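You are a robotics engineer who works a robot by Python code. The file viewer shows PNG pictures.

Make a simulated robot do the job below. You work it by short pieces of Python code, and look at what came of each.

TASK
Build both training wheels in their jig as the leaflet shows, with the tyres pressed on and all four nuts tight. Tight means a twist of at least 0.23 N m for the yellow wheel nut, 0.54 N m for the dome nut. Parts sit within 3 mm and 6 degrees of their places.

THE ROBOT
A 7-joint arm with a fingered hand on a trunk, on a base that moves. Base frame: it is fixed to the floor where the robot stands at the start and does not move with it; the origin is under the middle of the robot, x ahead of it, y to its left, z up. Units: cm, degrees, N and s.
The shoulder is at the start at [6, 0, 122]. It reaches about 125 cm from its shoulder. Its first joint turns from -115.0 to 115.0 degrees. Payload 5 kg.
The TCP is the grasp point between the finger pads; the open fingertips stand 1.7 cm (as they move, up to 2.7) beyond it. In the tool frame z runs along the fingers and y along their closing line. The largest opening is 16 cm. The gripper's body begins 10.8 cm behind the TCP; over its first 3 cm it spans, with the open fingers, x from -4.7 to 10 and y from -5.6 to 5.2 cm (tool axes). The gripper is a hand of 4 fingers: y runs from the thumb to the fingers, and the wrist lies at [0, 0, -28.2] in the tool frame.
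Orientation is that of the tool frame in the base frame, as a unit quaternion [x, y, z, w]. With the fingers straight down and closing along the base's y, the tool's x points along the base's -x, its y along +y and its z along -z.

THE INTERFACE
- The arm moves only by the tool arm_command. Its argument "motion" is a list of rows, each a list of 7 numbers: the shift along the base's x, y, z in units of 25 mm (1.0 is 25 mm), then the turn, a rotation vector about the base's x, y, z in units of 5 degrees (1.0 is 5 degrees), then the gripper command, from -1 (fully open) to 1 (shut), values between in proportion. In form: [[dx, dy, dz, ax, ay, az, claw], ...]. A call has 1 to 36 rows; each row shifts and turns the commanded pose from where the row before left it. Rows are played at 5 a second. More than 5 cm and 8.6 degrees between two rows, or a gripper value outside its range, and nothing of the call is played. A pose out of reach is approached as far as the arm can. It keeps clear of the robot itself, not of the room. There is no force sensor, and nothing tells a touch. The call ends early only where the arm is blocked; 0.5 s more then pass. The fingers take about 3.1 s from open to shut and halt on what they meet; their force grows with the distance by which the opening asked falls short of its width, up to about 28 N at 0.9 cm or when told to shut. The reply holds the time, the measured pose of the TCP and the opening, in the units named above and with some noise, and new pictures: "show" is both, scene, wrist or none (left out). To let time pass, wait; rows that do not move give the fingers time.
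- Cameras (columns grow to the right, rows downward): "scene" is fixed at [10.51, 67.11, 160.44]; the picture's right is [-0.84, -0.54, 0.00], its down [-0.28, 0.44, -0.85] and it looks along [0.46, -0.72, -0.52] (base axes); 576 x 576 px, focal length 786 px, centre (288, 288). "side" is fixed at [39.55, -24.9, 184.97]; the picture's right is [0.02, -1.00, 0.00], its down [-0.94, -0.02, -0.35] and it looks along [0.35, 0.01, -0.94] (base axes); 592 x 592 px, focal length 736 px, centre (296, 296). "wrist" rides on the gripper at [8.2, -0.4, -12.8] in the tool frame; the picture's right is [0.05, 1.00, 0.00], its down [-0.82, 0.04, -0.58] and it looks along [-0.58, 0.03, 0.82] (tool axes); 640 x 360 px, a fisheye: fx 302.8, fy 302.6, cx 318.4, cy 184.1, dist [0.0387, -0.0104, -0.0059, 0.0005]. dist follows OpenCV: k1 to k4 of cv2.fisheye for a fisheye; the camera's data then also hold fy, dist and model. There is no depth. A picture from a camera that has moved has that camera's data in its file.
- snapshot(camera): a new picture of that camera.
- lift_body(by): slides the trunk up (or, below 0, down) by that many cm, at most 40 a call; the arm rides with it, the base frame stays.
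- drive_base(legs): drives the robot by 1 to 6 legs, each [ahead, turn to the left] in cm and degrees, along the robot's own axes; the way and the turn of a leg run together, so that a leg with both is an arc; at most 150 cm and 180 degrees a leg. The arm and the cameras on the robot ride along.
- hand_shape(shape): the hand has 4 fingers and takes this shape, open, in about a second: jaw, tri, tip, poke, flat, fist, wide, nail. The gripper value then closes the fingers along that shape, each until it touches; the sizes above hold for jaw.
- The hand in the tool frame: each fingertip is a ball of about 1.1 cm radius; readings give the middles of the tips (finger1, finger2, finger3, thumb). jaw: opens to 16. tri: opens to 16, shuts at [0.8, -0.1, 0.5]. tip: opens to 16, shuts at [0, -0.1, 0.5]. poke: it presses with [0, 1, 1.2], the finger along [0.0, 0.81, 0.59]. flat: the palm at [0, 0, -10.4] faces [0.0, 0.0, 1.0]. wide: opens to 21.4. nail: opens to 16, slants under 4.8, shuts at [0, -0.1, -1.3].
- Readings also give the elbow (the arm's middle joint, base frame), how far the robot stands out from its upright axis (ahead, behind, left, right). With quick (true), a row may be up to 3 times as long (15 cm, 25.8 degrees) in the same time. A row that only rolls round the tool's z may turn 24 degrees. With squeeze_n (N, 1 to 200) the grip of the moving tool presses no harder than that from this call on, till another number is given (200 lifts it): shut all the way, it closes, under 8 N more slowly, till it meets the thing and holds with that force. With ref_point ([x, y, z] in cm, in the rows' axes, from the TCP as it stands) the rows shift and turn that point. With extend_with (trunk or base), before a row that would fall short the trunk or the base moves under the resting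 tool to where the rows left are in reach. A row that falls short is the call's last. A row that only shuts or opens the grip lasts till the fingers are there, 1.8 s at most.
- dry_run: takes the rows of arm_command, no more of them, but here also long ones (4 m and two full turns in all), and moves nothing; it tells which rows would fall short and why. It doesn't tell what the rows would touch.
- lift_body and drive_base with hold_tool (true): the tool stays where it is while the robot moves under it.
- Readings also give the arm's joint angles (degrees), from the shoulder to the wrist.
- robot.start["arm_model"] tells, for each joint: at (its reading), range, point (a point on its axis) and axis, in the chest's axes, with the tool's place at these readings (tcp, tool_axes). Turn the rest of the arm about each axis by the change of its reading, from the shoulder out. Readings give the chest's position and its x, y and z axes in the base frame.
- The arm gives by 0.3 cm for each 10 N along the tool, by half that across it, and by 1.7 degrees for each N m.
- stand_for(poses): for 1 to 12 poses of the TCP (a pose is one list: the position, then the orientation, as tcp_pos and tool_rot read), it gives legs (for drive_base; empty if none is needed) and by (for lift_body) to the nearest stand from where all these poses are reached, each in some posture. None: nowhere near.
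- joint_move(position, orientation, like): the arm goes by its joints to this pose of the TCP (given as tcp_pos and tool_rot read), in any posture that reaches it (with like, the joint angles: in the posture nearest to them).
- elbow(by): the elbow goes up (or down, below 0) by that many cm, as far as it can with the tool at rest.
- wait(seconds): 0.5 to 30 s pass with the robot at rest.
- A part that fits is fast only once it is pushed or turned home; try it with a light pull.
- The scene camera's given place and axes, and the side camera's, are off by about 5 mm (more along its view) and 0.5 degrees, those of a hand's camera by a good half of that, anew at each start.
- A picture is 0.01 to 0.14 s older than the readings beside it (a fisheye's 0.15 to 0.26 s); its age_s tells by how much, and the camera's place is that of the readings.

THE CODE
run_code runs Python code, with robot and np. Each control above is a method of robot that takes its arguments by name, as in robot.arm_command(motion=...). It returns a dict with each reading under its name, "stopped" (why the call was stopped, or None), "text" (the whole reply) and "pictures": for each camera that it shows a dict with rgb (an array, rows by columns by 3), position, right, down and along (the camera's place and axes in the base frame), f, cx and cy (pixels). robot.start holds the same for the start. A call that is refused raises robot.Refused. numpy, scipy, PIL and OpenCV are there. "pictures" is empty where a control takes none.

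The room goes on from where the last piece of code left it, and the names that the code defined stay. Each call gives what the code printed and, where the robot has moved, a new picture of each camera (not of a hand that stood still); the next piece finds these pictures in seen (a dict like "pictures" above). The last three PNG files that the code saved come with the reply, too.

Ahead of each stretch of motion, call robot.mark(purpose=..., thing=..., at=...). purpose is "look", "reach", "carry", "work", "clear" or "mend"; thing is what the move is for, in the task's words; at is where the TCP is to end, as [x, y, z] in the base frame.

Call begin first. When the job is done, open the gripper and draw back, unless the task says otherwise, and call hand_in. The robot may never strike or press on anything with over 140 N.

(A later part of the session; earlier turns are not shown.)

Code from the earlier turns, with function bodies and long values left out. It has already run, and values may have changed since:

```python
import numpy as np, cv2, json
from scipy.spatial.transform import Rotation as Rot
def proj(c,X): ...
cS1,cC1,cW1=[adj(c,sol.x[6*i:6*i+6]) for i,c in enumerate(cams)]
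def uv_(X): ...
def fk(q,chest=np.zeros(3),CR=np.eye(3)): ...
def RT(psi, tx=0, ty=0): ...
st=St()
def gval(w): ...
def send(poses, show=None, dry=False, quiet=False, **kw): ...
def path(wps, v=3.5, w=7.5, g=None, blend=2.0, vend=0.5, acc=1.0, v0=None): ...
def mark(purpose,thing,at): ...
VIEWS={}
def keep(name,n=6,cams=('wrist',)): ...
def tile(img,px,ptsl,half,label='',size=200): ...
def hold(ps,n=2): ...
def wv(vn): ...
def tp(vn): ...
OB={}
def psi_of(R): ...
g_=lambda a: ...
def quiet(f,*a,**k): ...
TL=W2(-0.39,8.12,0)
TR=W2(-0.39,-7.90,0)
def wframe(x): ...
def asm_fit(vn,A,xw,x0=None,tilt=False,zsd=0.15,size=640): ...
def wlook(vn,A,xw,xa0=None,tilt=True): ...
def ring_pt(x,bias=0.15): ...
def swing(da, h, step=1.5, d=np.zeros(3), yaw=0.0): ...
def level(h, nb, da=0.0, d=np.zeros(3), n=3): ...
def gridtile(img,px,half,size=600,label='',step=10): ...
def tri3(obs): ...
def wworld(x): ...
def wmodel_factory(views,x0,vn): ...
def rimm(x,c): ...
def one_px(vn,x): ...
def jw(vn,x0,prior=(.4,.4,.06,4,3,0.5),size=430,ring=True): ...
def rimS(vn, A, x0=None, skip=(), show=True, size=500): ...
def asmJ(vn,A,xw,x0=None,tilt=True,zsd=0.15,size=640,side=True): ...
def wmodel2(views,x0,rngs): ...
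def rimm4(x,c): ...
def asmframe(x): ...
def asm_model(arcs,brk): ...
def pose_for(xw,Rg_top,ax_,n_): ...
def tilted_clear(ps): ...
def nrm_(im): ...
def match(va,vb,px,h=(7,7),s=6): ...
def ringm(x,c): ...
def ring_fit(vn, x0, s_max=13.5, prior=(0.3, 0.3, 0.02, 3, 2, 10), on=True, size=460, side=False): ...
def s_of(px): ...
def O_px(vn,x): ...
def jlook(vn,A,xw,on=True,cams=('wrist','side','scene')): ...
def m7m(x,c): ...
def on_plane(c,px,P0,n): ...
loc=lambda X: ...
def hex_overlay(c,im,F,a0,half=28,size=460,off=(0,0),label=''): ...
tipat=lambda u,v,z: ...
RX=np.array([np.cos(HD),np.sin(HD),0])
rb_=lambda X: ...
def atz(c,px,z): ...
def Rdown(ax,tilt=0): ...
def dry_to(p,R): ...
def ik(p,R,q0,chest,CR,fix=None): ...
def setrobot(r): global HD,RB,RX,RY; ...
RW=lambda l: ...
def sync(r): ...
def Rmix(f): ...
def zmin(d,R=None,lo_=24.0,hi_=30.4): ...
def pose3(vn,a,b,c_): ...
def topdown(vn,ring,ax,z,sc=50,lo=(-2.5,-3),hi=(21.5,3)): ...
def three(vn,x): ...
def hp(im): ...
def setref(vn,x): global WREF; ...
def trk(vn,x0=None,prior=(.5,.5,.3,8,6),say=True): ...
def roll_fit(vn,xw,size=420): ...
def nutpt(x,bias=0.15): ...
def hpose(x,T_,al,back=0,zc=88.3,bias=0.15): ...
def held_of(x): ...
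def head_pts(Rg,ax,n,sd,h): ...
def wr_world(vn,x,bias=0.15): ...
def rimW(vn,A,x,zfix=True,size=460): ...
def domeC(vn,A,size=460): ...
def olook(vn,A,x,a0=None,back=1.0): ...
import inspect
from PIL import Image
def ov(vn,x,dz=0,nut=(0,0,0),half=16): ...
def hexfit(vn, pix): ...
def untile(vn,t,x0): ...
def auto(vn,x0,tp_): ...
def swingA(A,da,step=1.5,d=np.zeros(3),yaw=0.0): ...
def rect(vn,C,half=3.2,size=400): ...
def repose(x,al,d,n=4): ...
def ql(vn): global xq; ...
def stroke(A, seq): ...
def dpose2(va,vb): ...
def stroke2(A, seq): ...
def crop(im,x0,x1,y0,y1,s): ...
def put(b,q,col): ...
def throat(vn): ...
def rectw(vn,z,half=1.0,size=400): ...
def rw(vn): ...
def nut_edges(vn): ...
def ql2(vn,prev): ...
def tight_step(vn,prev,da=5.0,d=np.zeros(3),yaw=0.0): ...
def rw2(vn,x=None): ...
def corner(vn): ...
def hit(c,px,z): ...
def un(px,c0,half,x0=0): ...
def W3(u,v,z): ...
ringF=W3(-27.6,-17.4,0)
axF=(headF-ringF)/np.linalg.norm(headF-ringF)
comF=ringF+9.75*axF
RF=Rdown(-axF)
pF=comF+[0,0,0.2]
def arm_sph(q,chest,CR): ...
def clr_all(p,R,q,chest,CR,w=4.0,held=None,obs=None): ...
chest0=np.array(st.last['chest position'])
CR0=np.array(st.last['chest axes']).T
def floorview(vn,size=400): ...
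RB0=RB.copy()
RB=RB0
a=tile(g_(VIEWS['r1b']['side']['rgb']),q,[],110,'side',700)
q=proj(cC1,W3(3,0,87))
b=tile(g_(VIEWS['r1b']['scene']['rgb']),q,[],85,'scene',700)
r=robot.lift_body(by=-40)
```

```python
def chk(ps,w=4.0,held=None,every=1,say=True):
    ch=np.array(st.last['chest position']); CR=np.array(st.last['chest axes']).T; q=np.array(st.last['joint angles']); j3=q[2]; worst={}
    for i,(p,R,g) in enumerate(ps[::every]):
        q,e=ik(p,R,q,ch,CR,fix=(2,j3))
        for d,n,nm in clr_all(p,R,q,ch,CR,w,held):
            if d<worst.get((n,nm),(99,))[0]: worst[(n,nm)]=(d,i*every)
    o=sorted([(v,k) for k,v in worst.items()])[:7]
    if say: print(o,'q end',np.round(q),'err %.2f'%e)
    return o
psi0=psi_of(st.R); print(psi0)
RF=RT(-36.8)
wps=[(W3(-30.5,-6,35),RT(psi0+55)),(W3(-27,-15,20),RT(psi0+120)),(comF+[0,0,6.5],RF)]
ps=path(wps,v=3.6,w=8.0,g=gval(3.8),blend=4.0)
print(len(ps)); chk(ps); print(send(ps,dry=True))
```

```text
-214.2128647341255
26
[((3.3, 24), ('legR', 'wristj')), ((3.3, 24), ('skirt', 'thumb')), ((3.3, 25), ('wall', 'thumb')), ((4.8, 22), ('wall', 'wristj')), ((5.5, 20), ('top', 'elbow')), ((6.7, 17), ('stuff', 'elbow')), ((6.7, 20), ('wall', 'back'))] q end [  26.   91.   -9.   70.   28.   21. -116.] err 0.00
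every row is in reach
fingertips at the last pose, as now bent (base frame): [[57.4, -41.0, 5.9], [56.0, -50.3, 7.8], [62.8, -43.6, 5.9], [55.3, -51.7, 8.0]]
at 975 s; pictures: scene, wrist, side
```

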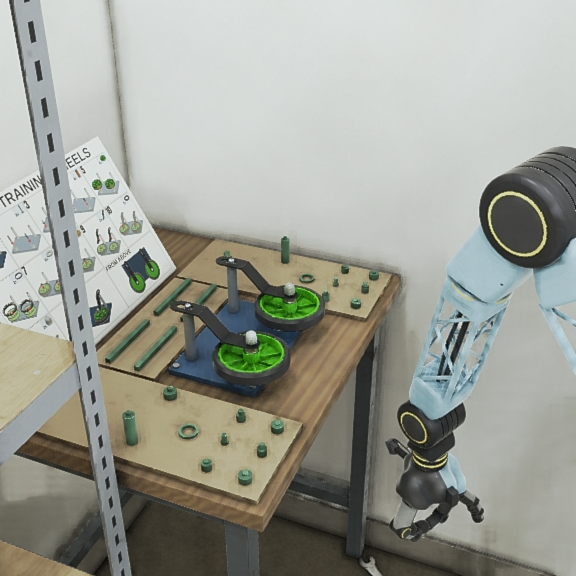

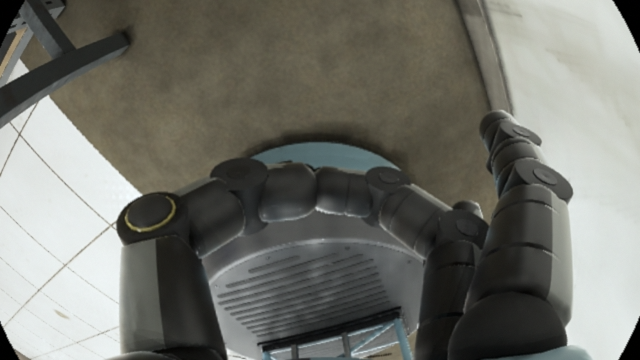

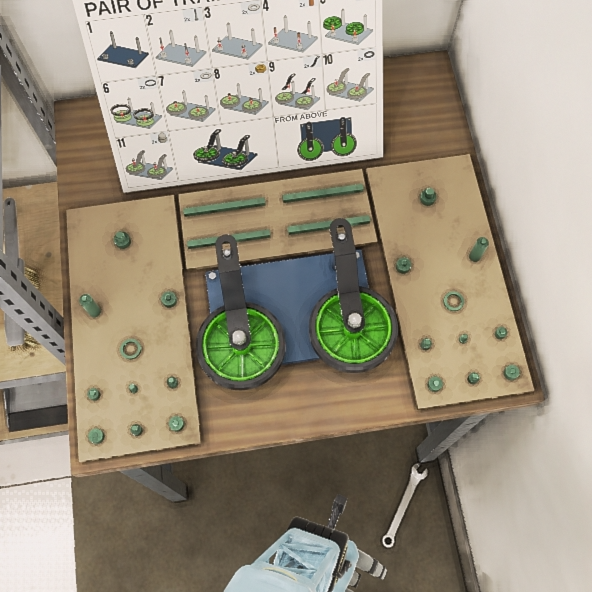

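```python
r=send(ps[:16],show='none')
o=chk(ps[16:])
assert o[0][0][0]>2.0,o
r=send(hold(ps[16:],3),show='wrist')
keep('r2',8,('wrist','scene','side')); print(r['text'])
Image.fromarray(g_(topdown('r2',ringF,axF,0.9,sc=45))).save('a.png')
```

```text
t 980.9 stop None bench [-27.25 -14.75  20.63] err [-0.15 -0.18 -0.03] rerr [0.16 0.   0.08] w 3.73 q [22.6, 71.7, -10.1, 102.9, 59.7, 11.2, -88.3] elbow [-29.7   -3.15  93.78]
[((3.3, 8), ('legR', 'wristj')), ((3.3, 8), ('skirt', 'thumb')), ((3.3, 9), ('wall', 'thumb')), ((4.8, 6), ('wall', 'wristj')), ((5.3, 4), ('top', 'elbow')), ((6.5, 2), ('stuff', 'elbow')), ((6.7, 4), ('wall', 'back'))] q end [  26.   91.  -10.   70.   29.   21. -117.] err 0.00
t 983.7 stop None bench [-19.92 -23.36   6.57] err [-0.1  -0.14  0.07] rerr [-0.24 -0.19 -0.04] w 3.73 q [25.0, 91.5, -11.5, 70.2, 32.9, 21.3, -119.2] elbow [-30.14  -5.93  76.33]
t: 983.7
tcp_pos: [55.83, -50.62, 6.47]
tool_rot: [0.235, 0.972, -0.001, 0.001]
width: 3.73
shape: nail
fingertips: [[3.02, 12.45, -1.57], [0.07, 2.9, -1.23], [-3.01, 12.44, -1.49], [-0.03, -3.19, -1.45]]
joint angles: [25.0, 91.5, -11.5, 70.2, 32.9, 21.3, -119.2]
elbow: [42.7, -35.24, 76.33]
joints allow a turn about the tool's z of: [310.0, -20.0]
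trunk travel left (down, up): [-17.3, 81.7]
robot x, y, heading: [-8.03, -12.7, -0.7]
stands out: [74.0, 31.0, 35.0, 46.3]
chest position: [-7.87, -12.64, 81.79]
chest axes: [[0.9999, -0.011, -0.0001], [0.011, 0.9999, 0.0001], [0.0001, -0.0001, 1.0]]
at 984 s; pictures: scene, wrist, side, a.png
```

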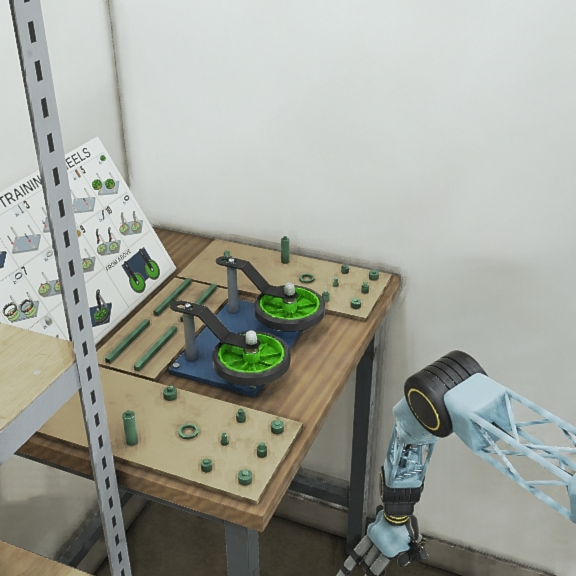

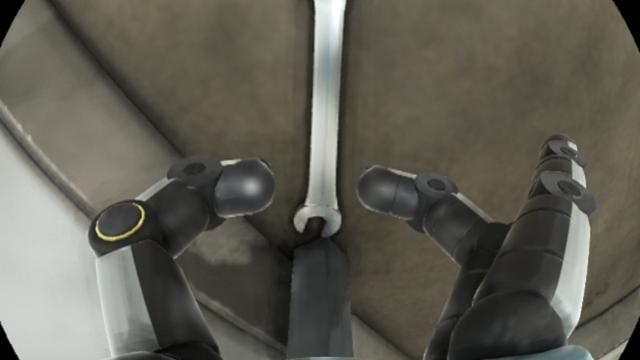

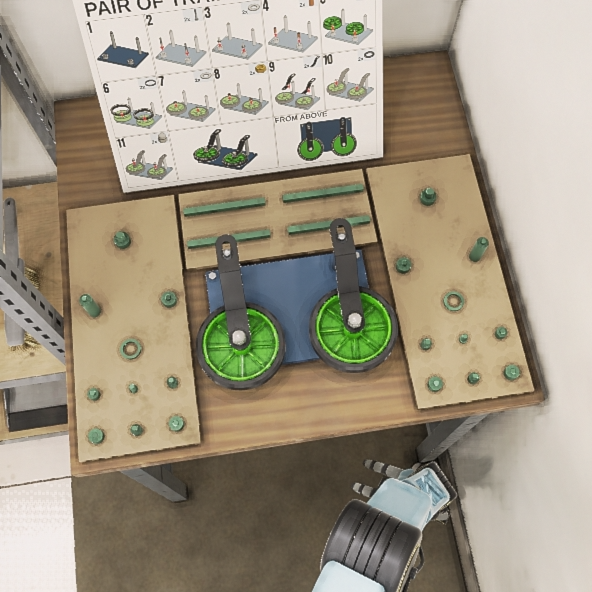

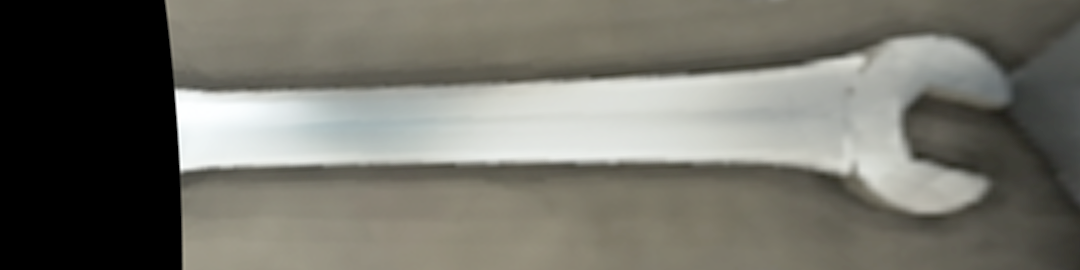

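```python
sdF=np.cross([0,0,1.],axF)
comF2=ringF+9.72*axF+0.31*sdF; axF2=Rot.from_euler('z',1.5,degrees=True).apply(axF); RF=Rdown(-axF2)
pG=comF2-RF.apply([0,-0.17,0])
ps=path([(pG+[0,0,1.6],RF)],v=1.5,g=gval(2.9),acc=0.6); chk(ps,2.9)
r=send(hold(ps,3),show='wrist'); keep('r3',12,('wrist',))
print(r['fingertips'])
T=[g_(topdown(v,ringF,axF,0.75,sc=45)) for v in ('r2','r3')]
for t in T:
    cv2.line(t,(int((9.72+2.5)*45),0),(int((9.72+2.5)*45),20),(255,0,0),1); cv2.line(t,(int((18.3+2.5)*45),0),(int((18.3+2.5)*45),20),(255,0,0),1)
Image.fromarray(np.vstack(T)).save('a.png')
print(dpose2.__name__, np.round(tp('r3')[0]-st.p,2), np.round(tp('r2')[0]-VIEWS['r2']['cmd'],2))
```

```text
[((2.8, 2), ('skirt', 'thumb')), ((3.3, 0), ('legR', 'wristj')), ((3.6, 0), ('wall', 'thumb')), ((5.6, 0), ('top', 'elbow'))] q end [  25.   98.  -12.   63.   31.   22. -118.] err 0.00
t 985.6 stop None bench [-19.66 -23.07   1.56] err [-0.08 -0.25 -0.04] rerr [-0.    0.1  -0.28] w 2.86 q [25.0, 97.6, -11.7, 63.0, 31.6, 22.5, -117.8] elbow [-30.74  -5.07  70.93]
[[3.02, 12.45, -1.57], [-0.03, 2.53, -1.16], [-2.96, 12.18, -1.12], [-0.02, -2.71, -1.43]]
dpose2 [-0.08 -0.25 -0.04] [-0.1  -0.14  0.07]
at 986 s; pictures: scene, wrist, side, a.png
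```

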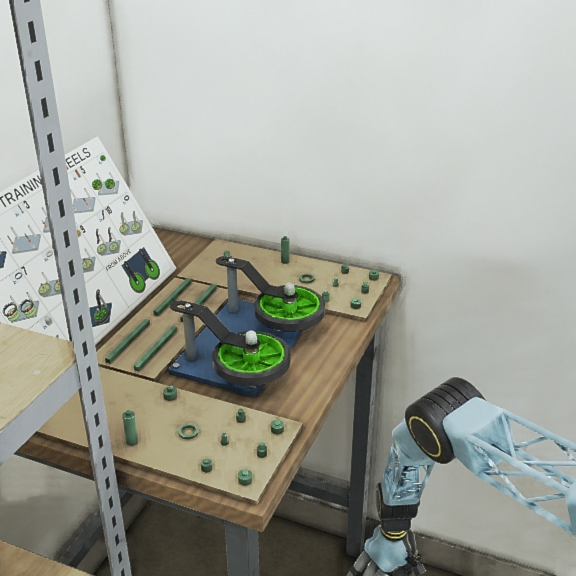

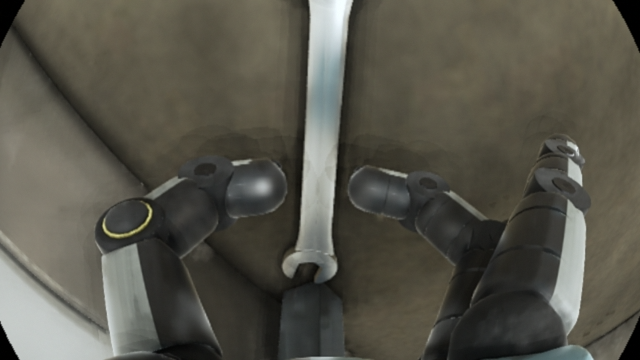

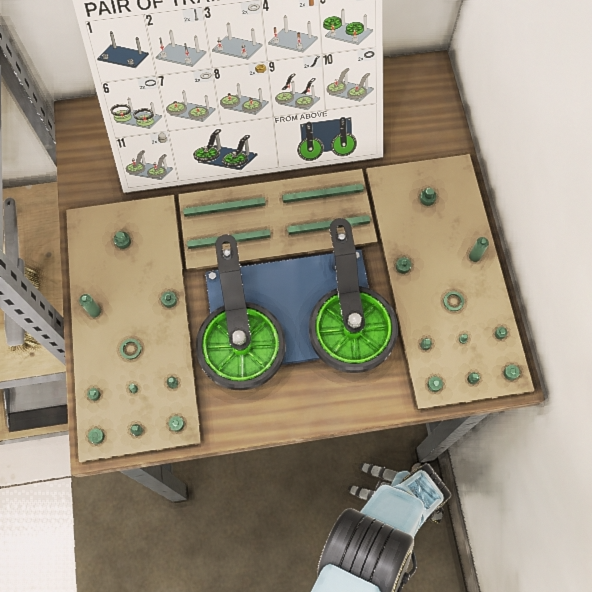

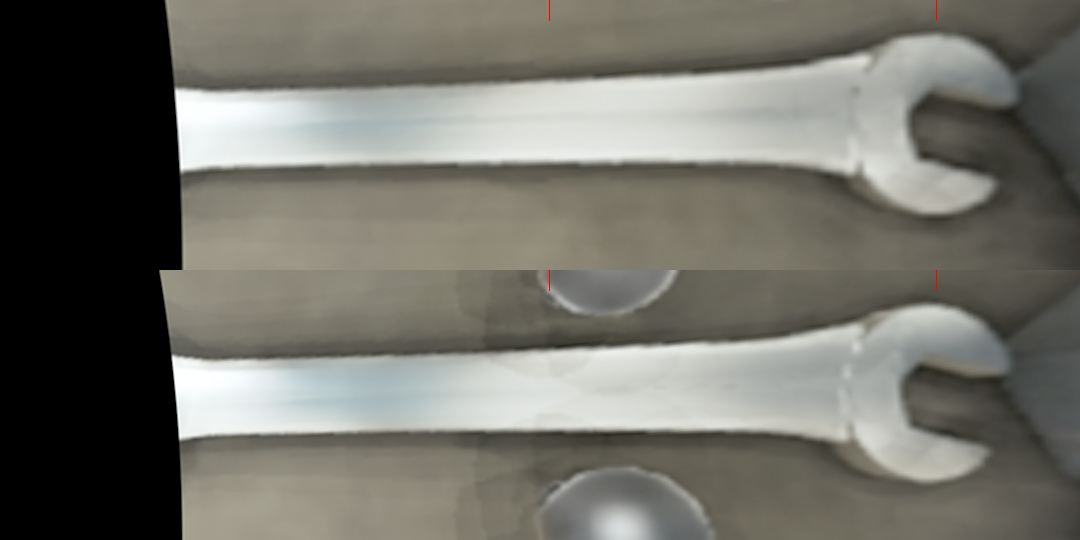

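```python
for vn in ('g2','g3','g4','p1','p2','p3'):
    print(vn,'cmd z %.2f'%VIEWS[vn]['cmd'][2],'z %.2f'%tp(vn)[0][2],VIEWS[vn]['r']['tcp_pos'][2],VIEWS[vn]['r']['width'],VIEWS[vn]['r']['fingertips'])
err=tp('r3')[0]-st.p
pG2=pG-0.05*axF+np.array([0.05,0.18,0])
ps=[(pG2+[0,0,z],RF,gval(2.9)) for z in (1.1,0.6,0.2,-0.05,-0.15)]
r=send(hold(ps,3),show='wrist'); keep('r4',12,('wrist',)); print(r['tcp_pos'],r['fingertips'],r['width'])
T=[g_(topdown(v,ringF,axF,0.75,sc=45)) for v in ('r3','r4')]
Image.fromarray(np.vstack(T)).save('a.png')
Image.fromarray(np.hstack([tile(g_(wv(v)[1]),(318,180),[],70,v,600) for v in ('p2','r4')]).astype(np.uint8)).save('b.png')
```

```text
g2 cmd z 80.10 z 79.96 80.06 2.81 [[3.01, 12.57, -1.54], [0.07, 2.57, -1.18], [-3.0, 12.43, -1.51], [0.0, -2.74, -1.34]]
g3 cmd z 80.10 z 80.02 80.04 1.06 [[3.01, 11.51, -0.74], [0.06, 1.37, -1.26], [-3.0, 11.6, -0.8], [-0.01, -2.0, -1.46]]
g4 cmd z 81.60 z 81.47 81.43 0.72 [[2.95, 11.06, -0.42], [0.04, 1.36, -1.14], [-2.97, 11.01, -0.43], [-0.06, -1.97, -1.32]]
p1 cmd z 80.08 z 80.13 80.13 2.74 [[3.0, 12.43, -1.4], [0.03, 2.37, -1.08], [-2.95, 12.52, -1.52], [-0.04, -2.7, -1.4]]
p2 cmd z 79.95 z 80.15 80.1 2.74 [[3.0, 12.43, -1.4], [0.03, 2.37, -1.08], [-2.95, 12.52, -1.52], [-0.04, -2.7, -1.4]]
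p3 cmd z 81.45 z 81.57 81.47 0.56 [[2.96, 9.93, 0.13], [-0.01, 1.4, -1.0], [-2.98, 9.83, 0.13], [0.01, -1.84, -1.34]]
t 987.4 stop None bench [-19.63 -22.83  -0.12] err [-0.1  -0.21  0.03] rerr [-0.16  0.13 -0.28] w 2.9 q [24.9, 99.8, -11.9, 60.3, 31.3, 22.8, -116.9] elbow [-31.44  -4.91  69.18]
[55.97, -50.15, -0.17] [[3.02, 12.45, -1.57], [-0.03, 2.53, -1.16], [-2.96, 12.18, -1.12], [-0.02, -2.71, -1.43]] 2.9
at 987 s; pictures: scene, wrist, side, a.png, b.png
```

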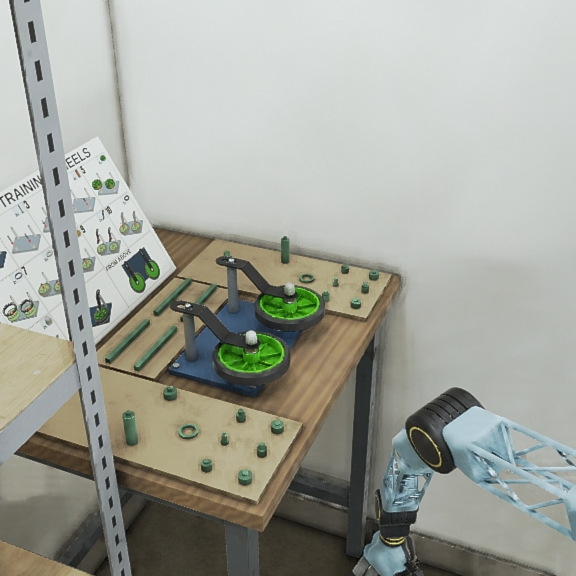

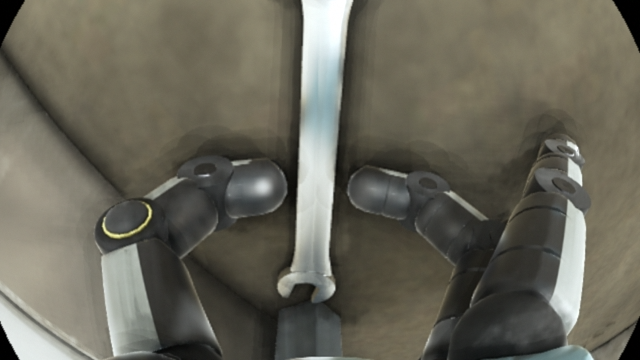

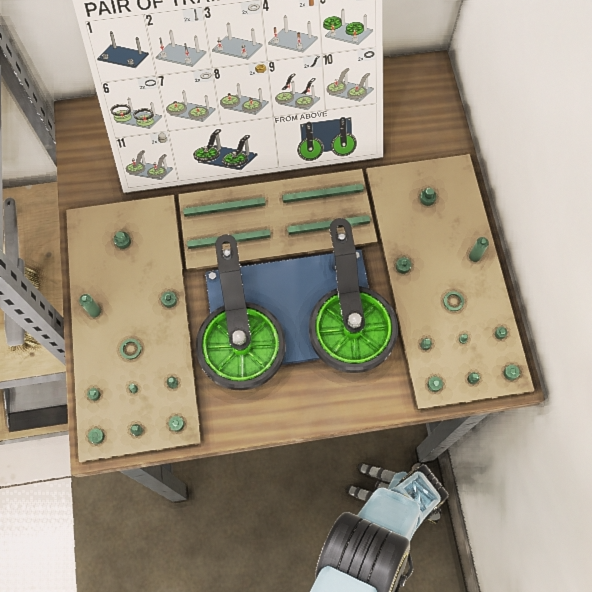

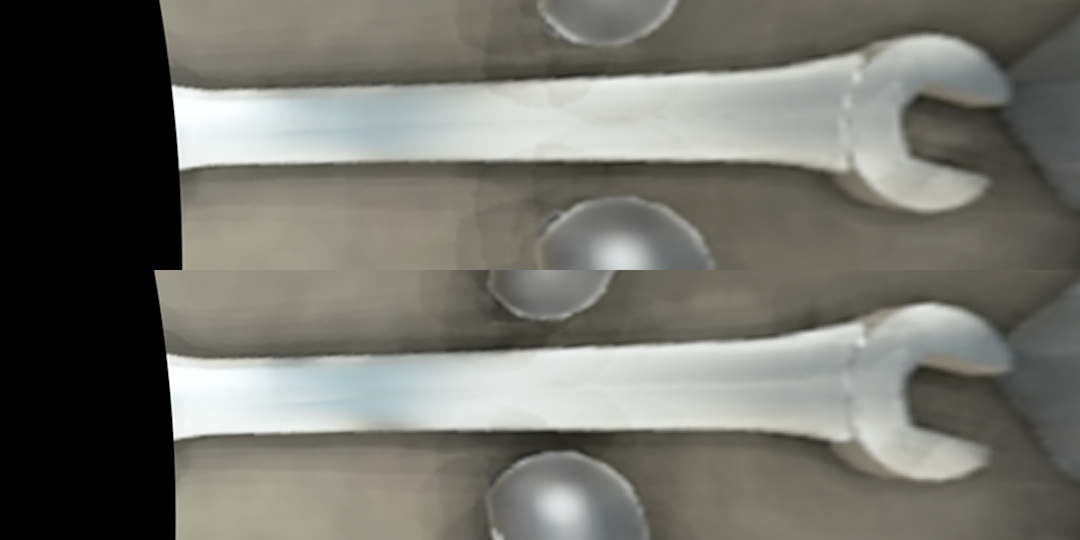

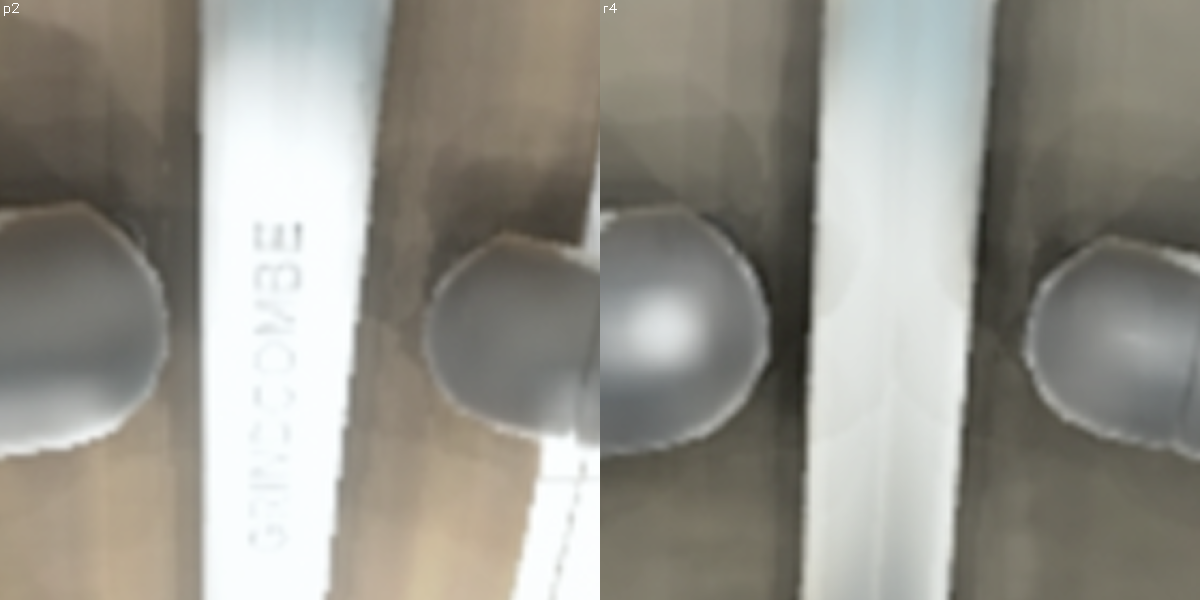

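```python
ps=[(pG2+[0,0,-0.27],RF,gval(2.9)),(pG2+[0,0,-0.27],RF,1.0)]
r=send(hold(ps,2),show='wrist',squeeze_n=9); keep('r5',12,('wrist',)); print(r['tcp_pos'],r['fingertips'],r['width'])
Image.fromarray(np.hstack([tile(g_(wv(v)[1]),(318,180),[],70,v,600) for v in ('g3','r5')]).astype(np.uint8)).save('b.png')
```

```text
t 988.7 stop None bench [-19.64 -22.8   -0.1 ] err [-0.12 -0.19  0.17] rerr [-0.19  0.14 -0.29] w 1.3 q [24.9, 99.8, -11.9, 60.4, 31.2, 22.8, -116.8] elbow [-31.44  -4.91  69.18]
[55.95, -50.12, -0.14] [[3.02, 12.45, -1.57], [-0.06, 1.55, -1.3], [-2.98, 12.52, -1.57], [0.02, -2.04, -1.42]] 1.3
at 989 s; pictures: scene, wrist, side, b.png
```

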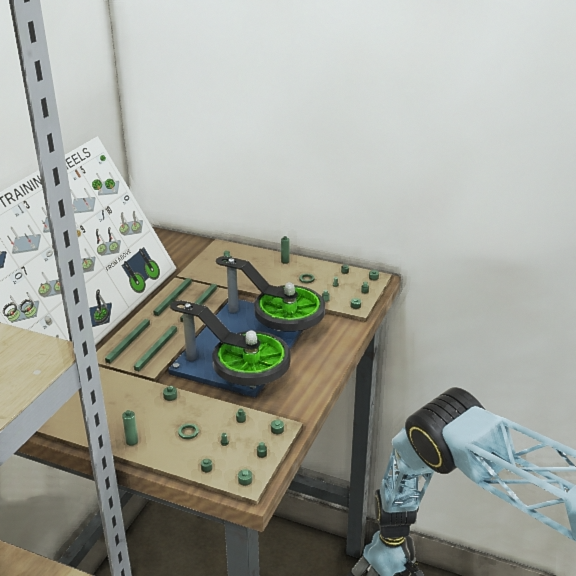

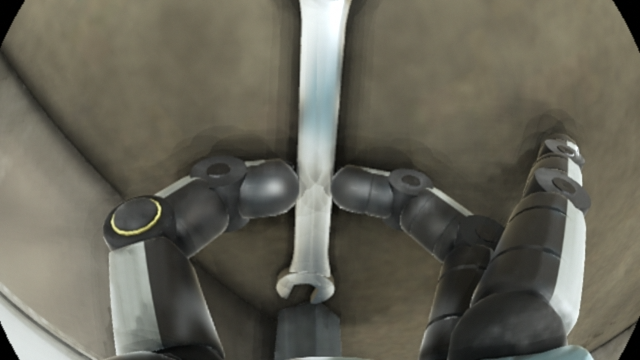

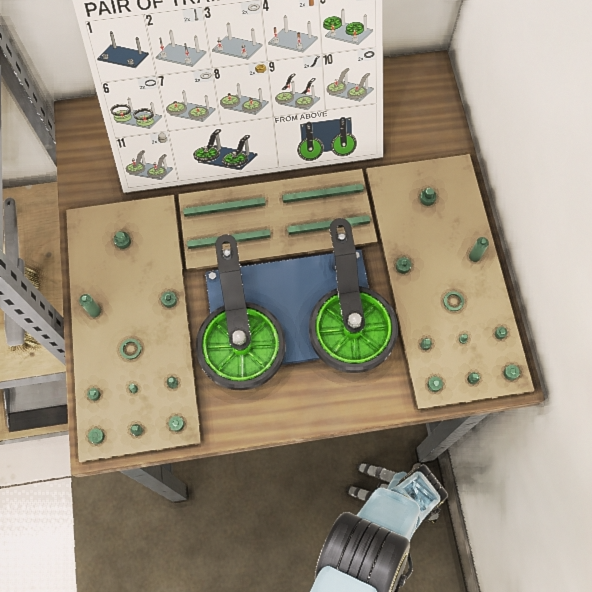

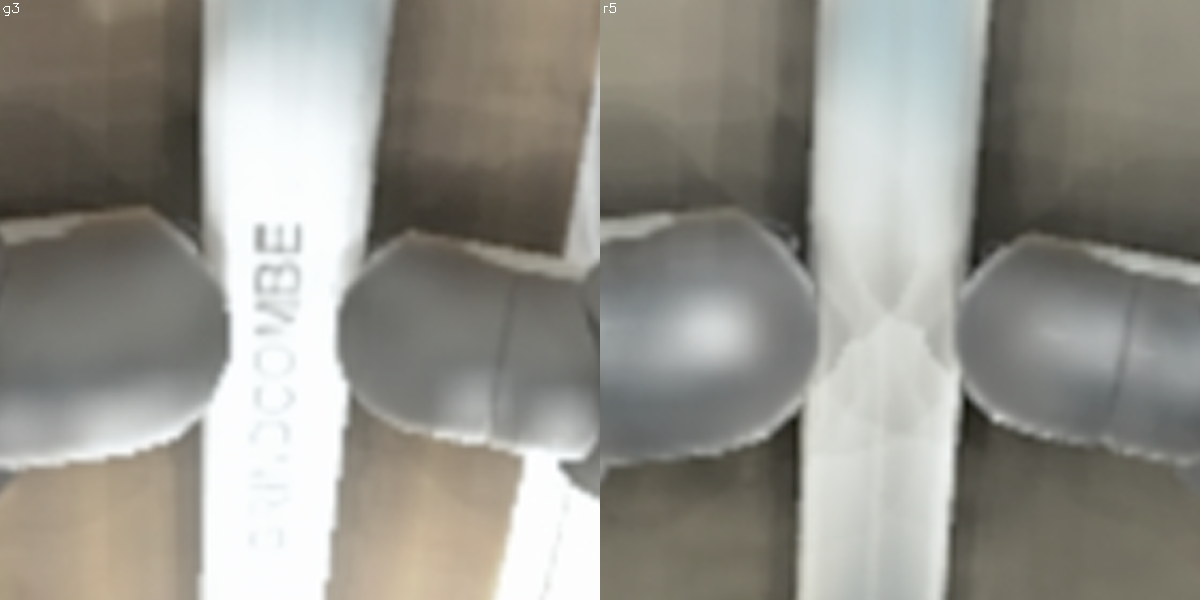

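```python
import inspect
print({k:(v if not isinstance(v,dict) else '...') for k,v in st.items()})
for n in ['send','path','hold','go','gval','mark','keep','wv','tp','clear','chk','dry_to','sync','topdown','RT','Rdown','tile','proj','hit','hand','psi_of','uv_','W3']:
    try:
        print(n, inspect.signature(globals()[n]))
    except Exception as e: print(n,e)
print(pG2, psi_of(RF))
```

```text
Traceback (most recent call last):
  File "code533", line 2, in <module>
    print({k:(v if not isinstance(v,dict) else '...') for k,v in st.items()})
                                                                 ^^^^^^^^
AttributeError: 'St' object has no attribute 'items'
at 989 s; pictures: none, as the robot has not moved
```

```python
import inspect
print({k:(v if not isinstance(v,dict) else list(v.keys())) for k,v in vars(st).items()})
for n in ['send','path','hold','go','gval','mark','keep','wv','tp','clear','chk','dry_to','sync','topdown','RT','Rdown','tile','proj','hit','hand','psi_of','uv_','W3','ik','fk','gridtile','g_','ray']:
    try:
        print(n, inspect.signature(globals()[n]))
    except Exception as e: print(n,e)
print(pG2, psi_of(RF))
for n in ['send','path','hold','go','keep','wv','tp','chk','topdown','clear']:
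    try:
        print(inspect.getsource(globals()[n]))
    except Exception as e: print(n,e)
```

```text
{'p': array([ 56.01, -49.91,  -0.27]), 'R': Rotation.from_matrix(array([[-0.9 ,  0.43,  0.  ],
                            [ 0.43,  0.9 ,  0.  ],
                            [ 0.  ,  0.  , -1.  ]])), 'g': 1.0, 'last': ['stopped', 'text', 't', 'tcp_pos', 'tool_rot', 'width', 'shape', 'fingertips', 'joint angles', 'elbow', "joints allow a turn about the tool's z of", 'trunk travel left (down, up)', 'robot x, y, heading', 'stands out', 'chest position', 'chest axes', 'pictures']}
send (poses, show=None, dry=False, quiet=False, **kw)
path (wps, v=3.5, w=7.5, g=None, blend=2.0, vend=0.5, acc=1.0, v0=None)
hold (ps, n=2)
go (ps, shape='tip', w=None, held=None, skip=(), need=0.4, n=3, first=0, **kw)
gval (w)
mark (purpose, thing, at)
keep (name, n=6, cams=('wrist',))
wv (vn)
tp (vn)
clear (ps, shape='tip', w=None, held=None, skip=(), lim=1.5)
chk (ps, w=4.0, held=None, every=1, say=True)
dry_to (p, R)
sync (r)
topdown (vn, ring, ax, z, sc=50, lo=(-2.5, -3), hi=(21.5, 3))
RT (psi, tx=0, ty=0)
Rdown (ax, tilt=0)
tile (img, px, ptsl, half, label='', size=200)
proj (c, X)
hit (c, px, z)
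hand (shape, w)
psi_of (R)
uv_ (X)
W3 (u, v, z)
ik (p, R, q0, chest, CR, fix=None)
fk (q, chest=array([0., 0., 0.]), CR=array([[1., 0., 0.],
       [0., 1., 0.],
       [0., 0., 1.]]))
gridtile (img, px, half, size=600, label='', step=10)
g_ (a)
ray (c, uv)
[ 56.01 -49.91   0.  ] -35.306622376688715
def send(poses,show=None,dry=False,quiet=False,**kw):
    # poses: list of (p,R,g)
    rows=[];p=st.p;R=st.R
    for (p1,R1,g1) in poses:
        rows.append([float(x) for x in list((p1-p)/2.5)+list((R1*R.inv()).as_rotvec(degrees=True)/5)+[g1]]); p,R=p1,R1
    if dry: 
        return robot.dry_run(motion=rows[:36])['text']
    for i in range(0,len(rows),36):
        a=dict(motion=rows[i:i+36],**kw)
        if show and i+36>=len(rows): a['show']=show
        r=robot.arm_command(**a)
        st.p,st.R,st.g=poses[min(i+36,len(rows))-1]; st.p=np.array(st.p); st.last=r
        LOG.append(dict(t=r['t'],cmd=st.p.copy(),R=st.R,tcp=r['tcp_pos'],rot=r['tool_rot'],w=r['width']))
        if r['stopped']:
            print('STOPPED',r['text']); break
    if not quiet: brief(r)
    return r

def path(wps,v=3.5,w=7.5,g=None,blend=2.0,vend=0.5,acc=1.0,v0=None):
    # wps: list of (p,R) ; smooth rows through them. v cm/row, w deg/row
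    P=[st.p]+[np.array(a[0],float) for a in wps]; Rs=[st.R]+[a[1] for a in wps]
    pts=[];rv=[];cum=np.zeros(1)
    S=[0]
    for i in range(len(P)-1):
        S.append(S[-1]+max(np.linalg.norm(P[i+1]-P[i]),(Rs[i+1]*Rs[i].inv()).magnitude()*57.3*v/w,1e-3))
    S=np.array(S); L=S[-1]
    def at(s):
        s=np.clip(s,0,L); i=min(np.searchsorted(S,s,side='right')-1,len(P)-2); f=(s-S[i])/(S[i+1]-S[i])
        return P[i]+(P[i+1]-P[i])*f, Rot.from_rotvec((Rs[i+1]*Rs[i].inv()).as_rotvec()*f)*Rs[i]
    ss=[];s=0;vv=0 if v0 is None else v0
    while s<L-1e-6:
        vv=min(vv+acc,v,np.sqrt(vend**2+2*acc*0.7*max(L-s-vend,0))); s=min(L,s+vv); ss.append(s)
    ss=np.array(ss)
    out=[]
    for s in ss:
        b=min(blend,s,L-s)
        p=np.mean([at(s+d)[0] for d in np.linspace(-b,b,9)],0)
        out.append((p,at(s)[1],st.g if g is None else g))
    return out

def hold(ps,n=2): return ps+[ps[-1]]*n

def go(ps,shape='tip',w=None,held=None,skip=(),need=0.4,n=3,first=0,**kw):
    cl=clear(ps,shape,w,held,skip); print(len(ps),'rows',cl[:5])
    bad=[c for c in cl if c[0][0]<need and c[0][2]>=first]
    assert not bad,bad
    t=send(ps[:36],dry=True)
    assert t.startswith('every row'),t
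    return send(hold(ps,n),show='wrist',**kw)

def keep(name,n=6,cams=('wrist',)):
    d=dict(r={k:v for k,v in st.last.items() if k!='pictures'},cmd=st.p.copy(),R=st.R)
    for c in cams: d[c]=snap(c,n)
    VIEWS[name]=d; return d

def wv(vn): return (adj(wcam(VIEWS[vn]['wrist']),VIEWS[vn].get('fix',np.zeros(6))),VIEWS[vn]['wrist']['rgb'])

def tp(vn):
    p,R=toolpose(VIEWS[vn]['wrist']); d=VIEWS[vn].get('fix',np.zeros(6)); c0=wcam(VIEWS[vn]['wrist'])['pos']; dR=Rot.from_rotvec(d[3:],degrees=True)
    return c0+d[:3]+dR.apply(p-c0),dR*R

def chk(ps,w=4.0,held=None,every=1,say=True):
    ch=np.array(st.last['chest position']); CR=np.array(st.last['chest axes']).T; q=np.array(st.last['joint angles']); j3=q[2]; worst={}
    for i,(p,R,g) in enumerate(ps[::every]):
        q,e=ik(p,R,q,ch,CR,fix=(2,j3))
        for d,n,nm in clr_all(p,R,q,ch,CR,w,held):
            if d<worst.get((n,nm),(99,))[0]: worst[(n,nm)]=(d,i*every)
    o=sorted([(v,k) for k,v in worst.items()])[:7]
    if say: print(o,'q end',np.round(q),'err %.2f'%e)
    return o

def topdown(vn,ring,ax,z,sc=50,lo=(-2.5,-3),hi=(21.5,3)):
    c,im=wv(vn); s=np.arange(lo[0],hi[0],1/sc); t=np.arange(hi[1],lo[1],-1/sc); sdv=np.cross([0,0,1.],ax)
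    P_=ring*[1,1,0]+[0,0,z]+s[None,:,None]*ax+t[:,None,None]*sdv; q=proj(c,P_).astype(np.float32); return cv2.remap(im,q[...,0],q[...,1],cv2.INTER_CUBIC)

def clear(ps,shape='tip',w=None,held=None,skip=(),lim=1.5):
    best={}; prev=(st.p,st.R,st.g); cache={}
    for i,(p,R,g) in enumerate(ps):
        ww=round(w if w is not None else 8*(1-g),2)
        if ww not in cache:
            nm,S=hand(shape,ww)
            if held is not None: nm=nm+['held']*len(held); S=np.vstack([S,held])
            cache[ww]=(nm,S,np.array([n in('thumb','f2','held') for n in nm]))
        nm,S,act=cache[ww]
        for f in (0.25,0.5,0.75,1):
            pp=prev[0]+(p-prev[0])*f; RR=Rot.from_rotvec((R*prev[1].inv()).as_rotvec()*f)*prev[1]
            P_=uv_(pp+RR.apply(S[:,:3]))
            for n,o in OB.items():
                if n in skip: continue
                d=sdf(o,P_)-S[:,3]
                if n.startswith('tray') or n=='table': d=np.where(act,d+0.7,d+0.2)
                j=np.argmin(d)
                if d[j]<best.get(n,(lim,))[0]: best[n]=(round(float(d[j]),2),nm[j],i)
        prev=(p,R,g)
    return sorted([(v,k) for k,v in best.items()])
at 989 s; pictures: none, as the robot has not moved
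```

```python
from PIL import Image
d=keep('r6',4,cams=('wrist',))
im=d['wrist']['rgb']
Image.fromarray(np.clip(im,0,255).astype(np.uint8)).resize((1280,720),Image.BICUBIC).save('a.png')
print(st.last['text'])
print(OB)
```

```text
t: 988.7
tcp_pos: [55.95, -50.12, -0.14]
tool_rot: [0.223, 0.975, -0.001, -0.001]
width: 1.3
shape: nail
fingertips: [[3.02, 12.45, -1.57], [-0.06, 1.55, -1.3], [-2.98, 12.52, -1.57], [0.02, -2.04, -1.42]]
joint angles: [24.9, 99.8, -11.9, 60.4, 31.2, 22.8, -116.8]
elbow: [41.25, -34.45, 69.18]
joints allow a turn about the tool's z of: [310.0, -30.0]
trunk travel left (down, up): [-17.3, 81.7]
robot x, y, heading: [-8.03, -12.7, -0.7]
stands out: [73.9, 31.0, 35.0, 45.2]
chest position: [-7.89, -12.62, 81.8]
chest axes: [[0.9999, -0.011, 0.0001], [0.011, 0.9999, -0.0001], [-0.0001, 0.0001, 1.0]]
{'postL': ('c', array([10.65,  8.12, 91.6 ]), 1.05, np.float64(0.0)), 'pinL': ('c', array([10.65,  8.12, 92.3 ]), 0.45, np.float64(0.0)), 'sockL': ('c', array([-0.48,  8.12, 83.16]), 1.75, np.float64(0.0)), 'axleL': ('c', array([-0.43,  8.12, 89.25]), 0.5, 0.0), 'cupL': ('c', array([ 2.53, 24.25, 81.42]), 1.54, np.float64(0.0)), 'pegAL': ('c', array([-9.5 , 18.62, 82.3 ]), 1.05, 0.0), 'pegBL': ('c', array([-9.5 , 24.23, 82.3 ]), 0.75, 0.0), 'pegCL': ('c', array([-9.5 , 29.77, 82.3 ]), 1.05, 0.0), 'pegDL': ('c', array([-3.5 , 29.77, 82.3 ]), 0.87, 0.0), 'brPostL': ('c', array([ 9.26, 29.2 , 86.25]), 0.9, 0.0), 'trayL': ('b', array([-12.5 ,  15.68,   0.  ]), array([27.5 , 32.67, 80.98])), 'scNL': ('c', array([-1.98, 11.12, 81.7 ]), 0.55, np.float64(0.0)), 'scFL': ('c', array([12.03, 11.12, 81.7 ]), 0.55, np.float64(0.0)), 'postR': ('c', array([10.65, -7.88, 91.6 ]), 1.05, np.float64(0.0)), 'pinR': ('c', array([10.65, -7.88, 92.3 ]), 0.45, np.float64(0.0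)), 'sockR': ('c', array([-0.48, -7.88, 83.16]), 1.75, np.float64(0.0)), 'axleR': ('c', array([-0.46, -7.88, 89.25]), 0.5, 0.0), 'cupR': ('c', array([  2.53, -24.  ,  81.42]), 1.54, np.float64(0.0)), 'pegAR': ('c', array([ -9.5 , -18.38,  82.3 ]), 1.05, 0.0), 'pegBR': ('c', array([ -9.5 , -23.98,  82.3 ]), 0.75, 0.0), 'pegCR': ('c', array([ -9.5 , -29.52,  82.3 ]), 1.05, 0.0), 'pegDR': ('c', array([ -3.44, -29.52,  82.22]), 0.8, 0.0), 'brPostR': ('c', array([  9.26, -28.95,  86.25]), 0.9, 0.0), 'trayR': ('b', array([-12.5 , -32.42,   0.  ]), array([ 27.5 , -15.43,  80.98])), 'scNR': ('c', array([ -1.98, -10.88,  81.7 ]), 0.55, np.float64(0.0)), 'scFR': ('c', array([ 12.03, -10.88,  81.7 ]), 0.55, np.float64(0.0)), 'table': ('b', array([-14.1, -33.9,  70. ]), array([49.  , 34.1 , 80.23])), 'jig': ('b', array([ -3.5, -12.4,  70. ]), array([13.5 , 12.65, 81.4 ])), 'wall': ('b', array([-200.,  -60.,    0.]), array([ 60. , -34.1, 300. ])), 'shelf': ('b', array([ 7.5, 35.3,  0. ]), array([ 50., 120., 200.])), 'leaflet': ('l',), 'asmL': ('c', array([-0.44,  8.13, 86.  ]), 6.25, np.float64(83.3)), 'asmR': ('c', array([-0.45, -7.87, 86.  ]), 6.25, np.float64(83.3)), 'wpegL': ('c', array([20.08, 24.14, 82.2 ]), 1.2, 0.0), 'wpegR': ('c', array([ 20.08, -23.88,  82.2 ]), 1.2, 0.0), 'spegL': ('c', array([-3.46, 24.23, 81.55]), 0.56, 0.0), 'hubL': ('c', array([-0.45,  8.12, 86.4 ]), 1.32, np.float64(0.0)), 'spegR': ('c', array([ -3.46, -23.98,  81.55]), 0.56, 0.0), 'hubR': ('c', array([-0.45, -7.88, 86.4 ]), 1.32, np.float64(0.0)), 'pegApinL': ('c', array([-9.5 , 18.62, 82.7 ]), 0.4, 0.0), 'pegBpinL': ('c', array([-9.5 , 24.23, 83.15]), 0.42, 0.0), 'pegCpinL': ('c', array([-9.5 , 29.77, 82.7 ]), 0.4, 0.0), 'pegDpinL': ('c', array([-3.5 , 29.77, 82.7 ]), 0.4, 0.0), 'spegpinL': ('c', array([-3.46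, 24.23, 82.75]), 0.38, 0.0), 'pegApinR': ('c', array([ -9.5 , -18.38,  82.7 ]), 0.4, 0.0), 'pegBpinR': ('c', array([ -9.5 , -23.98,  83.15]), 0.42, 0.0), 'pegCpinR': ('c', array([ -9.5 , -29.52,  82.7 ]), 0.4, 0.0), 'pegDpinR': ('c', array([ -3.5 , -29.52,  82.7 ]), 0.4, 0.0), 'spegpinR': ('c', array([ -3.46, -23.98,  82.75]), 0.38, 0.0), 'nutL': ('c', array([-0.43,  8.12, 87.4 ]), 1.09, 0.0), 'nutR': ('c', array([-0.46, -7.88, 87.4 ]), 1.09, 0.0), 'brLoPegL': ('c', array([ 9.26, 17.95, 82.25]), 1.2, 0.0), 'brLoPinL': ('c', array([ 9.26, 17.95, 83.1 ]), 0.42, 0.0), 'brLoPegR': ('c', array([  9.26, -17.7 ,  82.2 ]), 1.2, 0.0), 'brLoPinR': ('c', array([  9.26, -17.7 ,  83.1 ]), 0.42, 0.0), 'wpegpinL': ('c', array([20.08, 24.14, 83.6 ]), 0.58, 0.0), 'wpegpinR': ('c', array([ 20.08, -23.88,  83.6 ]), 0.58, 0.0), 'BLoL': ('b', array([-1.95,  6.62, 87.3 ]), array([ 4.1 ,  9.62, 87.66])), 'BHiL': ('b', array([ 8.05,  6.62, 91.35]), array([13.85,  9.62, 91.8 ])), 'BLoR': ('b', array([-1.95, -9.38, 87.3 ]), array([ 4.1 , -6.38, 87.66])), 'BHiR': ('b', array([ 8.05, -9.38, 91.35]), array([13.85, -6.38, 91.8 ])), 'brPinR': ('c', array([  9.26, -28.95,  87.1 ]), 0.42, 0.0), 'brPinL': ('c', array([ 9.26, 29.2 , 87.1 ]), 0.42, 0.0), 'BSL': ('s', 8.12), 'BSR': ('s', -7.88), 'dpegL': ('c', array([-3.45, 18.69, 83.1 ]), 0.75, np.float64(0.0)), 'domeLa': ('c', array([-0.39,  8.12, 90.  ]), 0.98, np.float64(0.0)), 'dpegR': ('c', array([ -3.45, -18.37,  83.1 ]), 0.75, np.float64(0.0)), 'domeRa': ('c', array([-0.39, -7.9 , 90.  ]), 0.98, np.float64(0.0))}
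at 989 s; pictures: a.png
```

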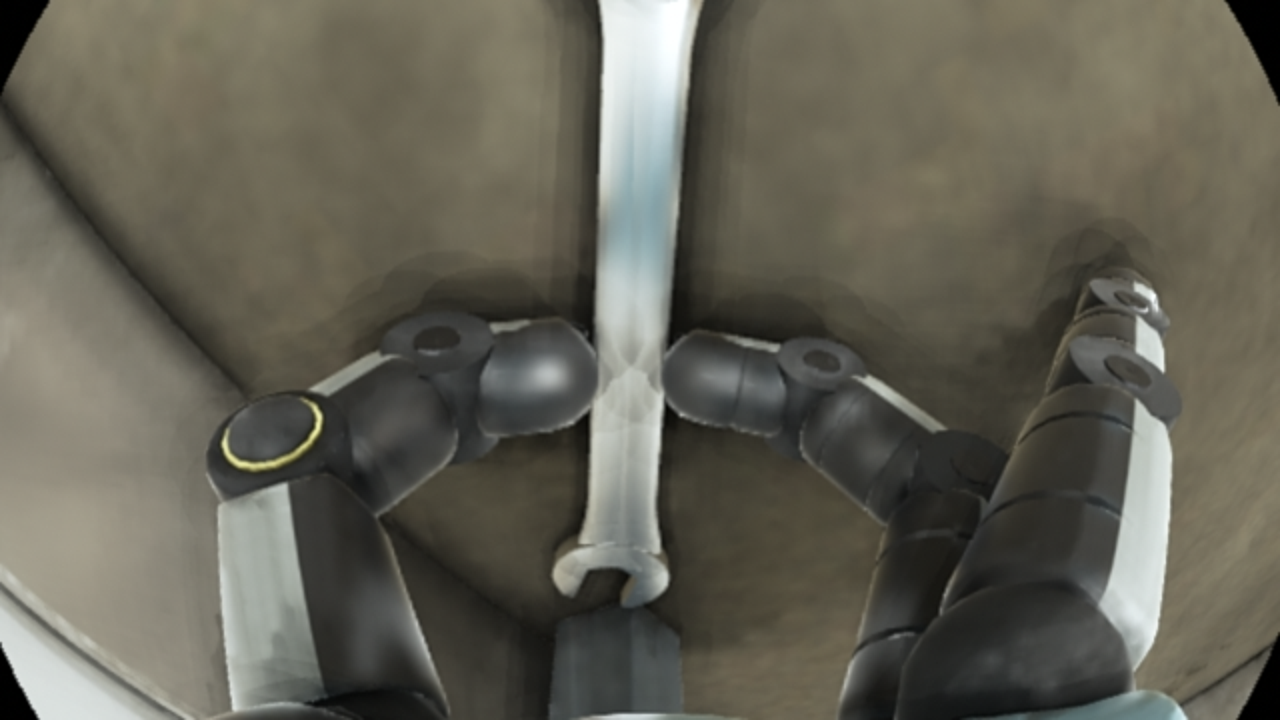

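```python
ex=st.R.apply([1,0,0]); p0=st.p.copy()
mark('mend','wrench',p0+ex*0.5+[0,0,2.4])
ps=[(p0+ex*a+[0,0,z],st.R,1.0) for a,z in [(0.03,0.5),(0.2,1.3),(0.4,2.0),(0.5,2.4)]]
r=send(hold(ps,2),show='wrist')
d=keep('r7',4)
Image.fromarray(np.clip(d['wrist']['rgb'],0,255).astype(np.uint8)).resize((1280,720),Image.BICUBIC).save('a.png')
print(r['fingertips'],r['width'])
```

```text
t 990.4 stop None bench [-20.01 -22.55   2.03] err [-0.08 -0.22 -0.1 ] rerr [-0.06  0.14 -0.22] w 0.0 q [24.7, 96.7, -11.7, 64.9, 32.9, 21.7, -119.2] elbow [-30.82  -5.08  71.62]
[[2.98, 12.37, -1.31], [0.04, 0.74, -1.18], [-2.94, 12.28, -1.29], [0.02, -1.18, -1.32]] 0.0
at 990 s; pictures: scene, wrist, side, a.png
```

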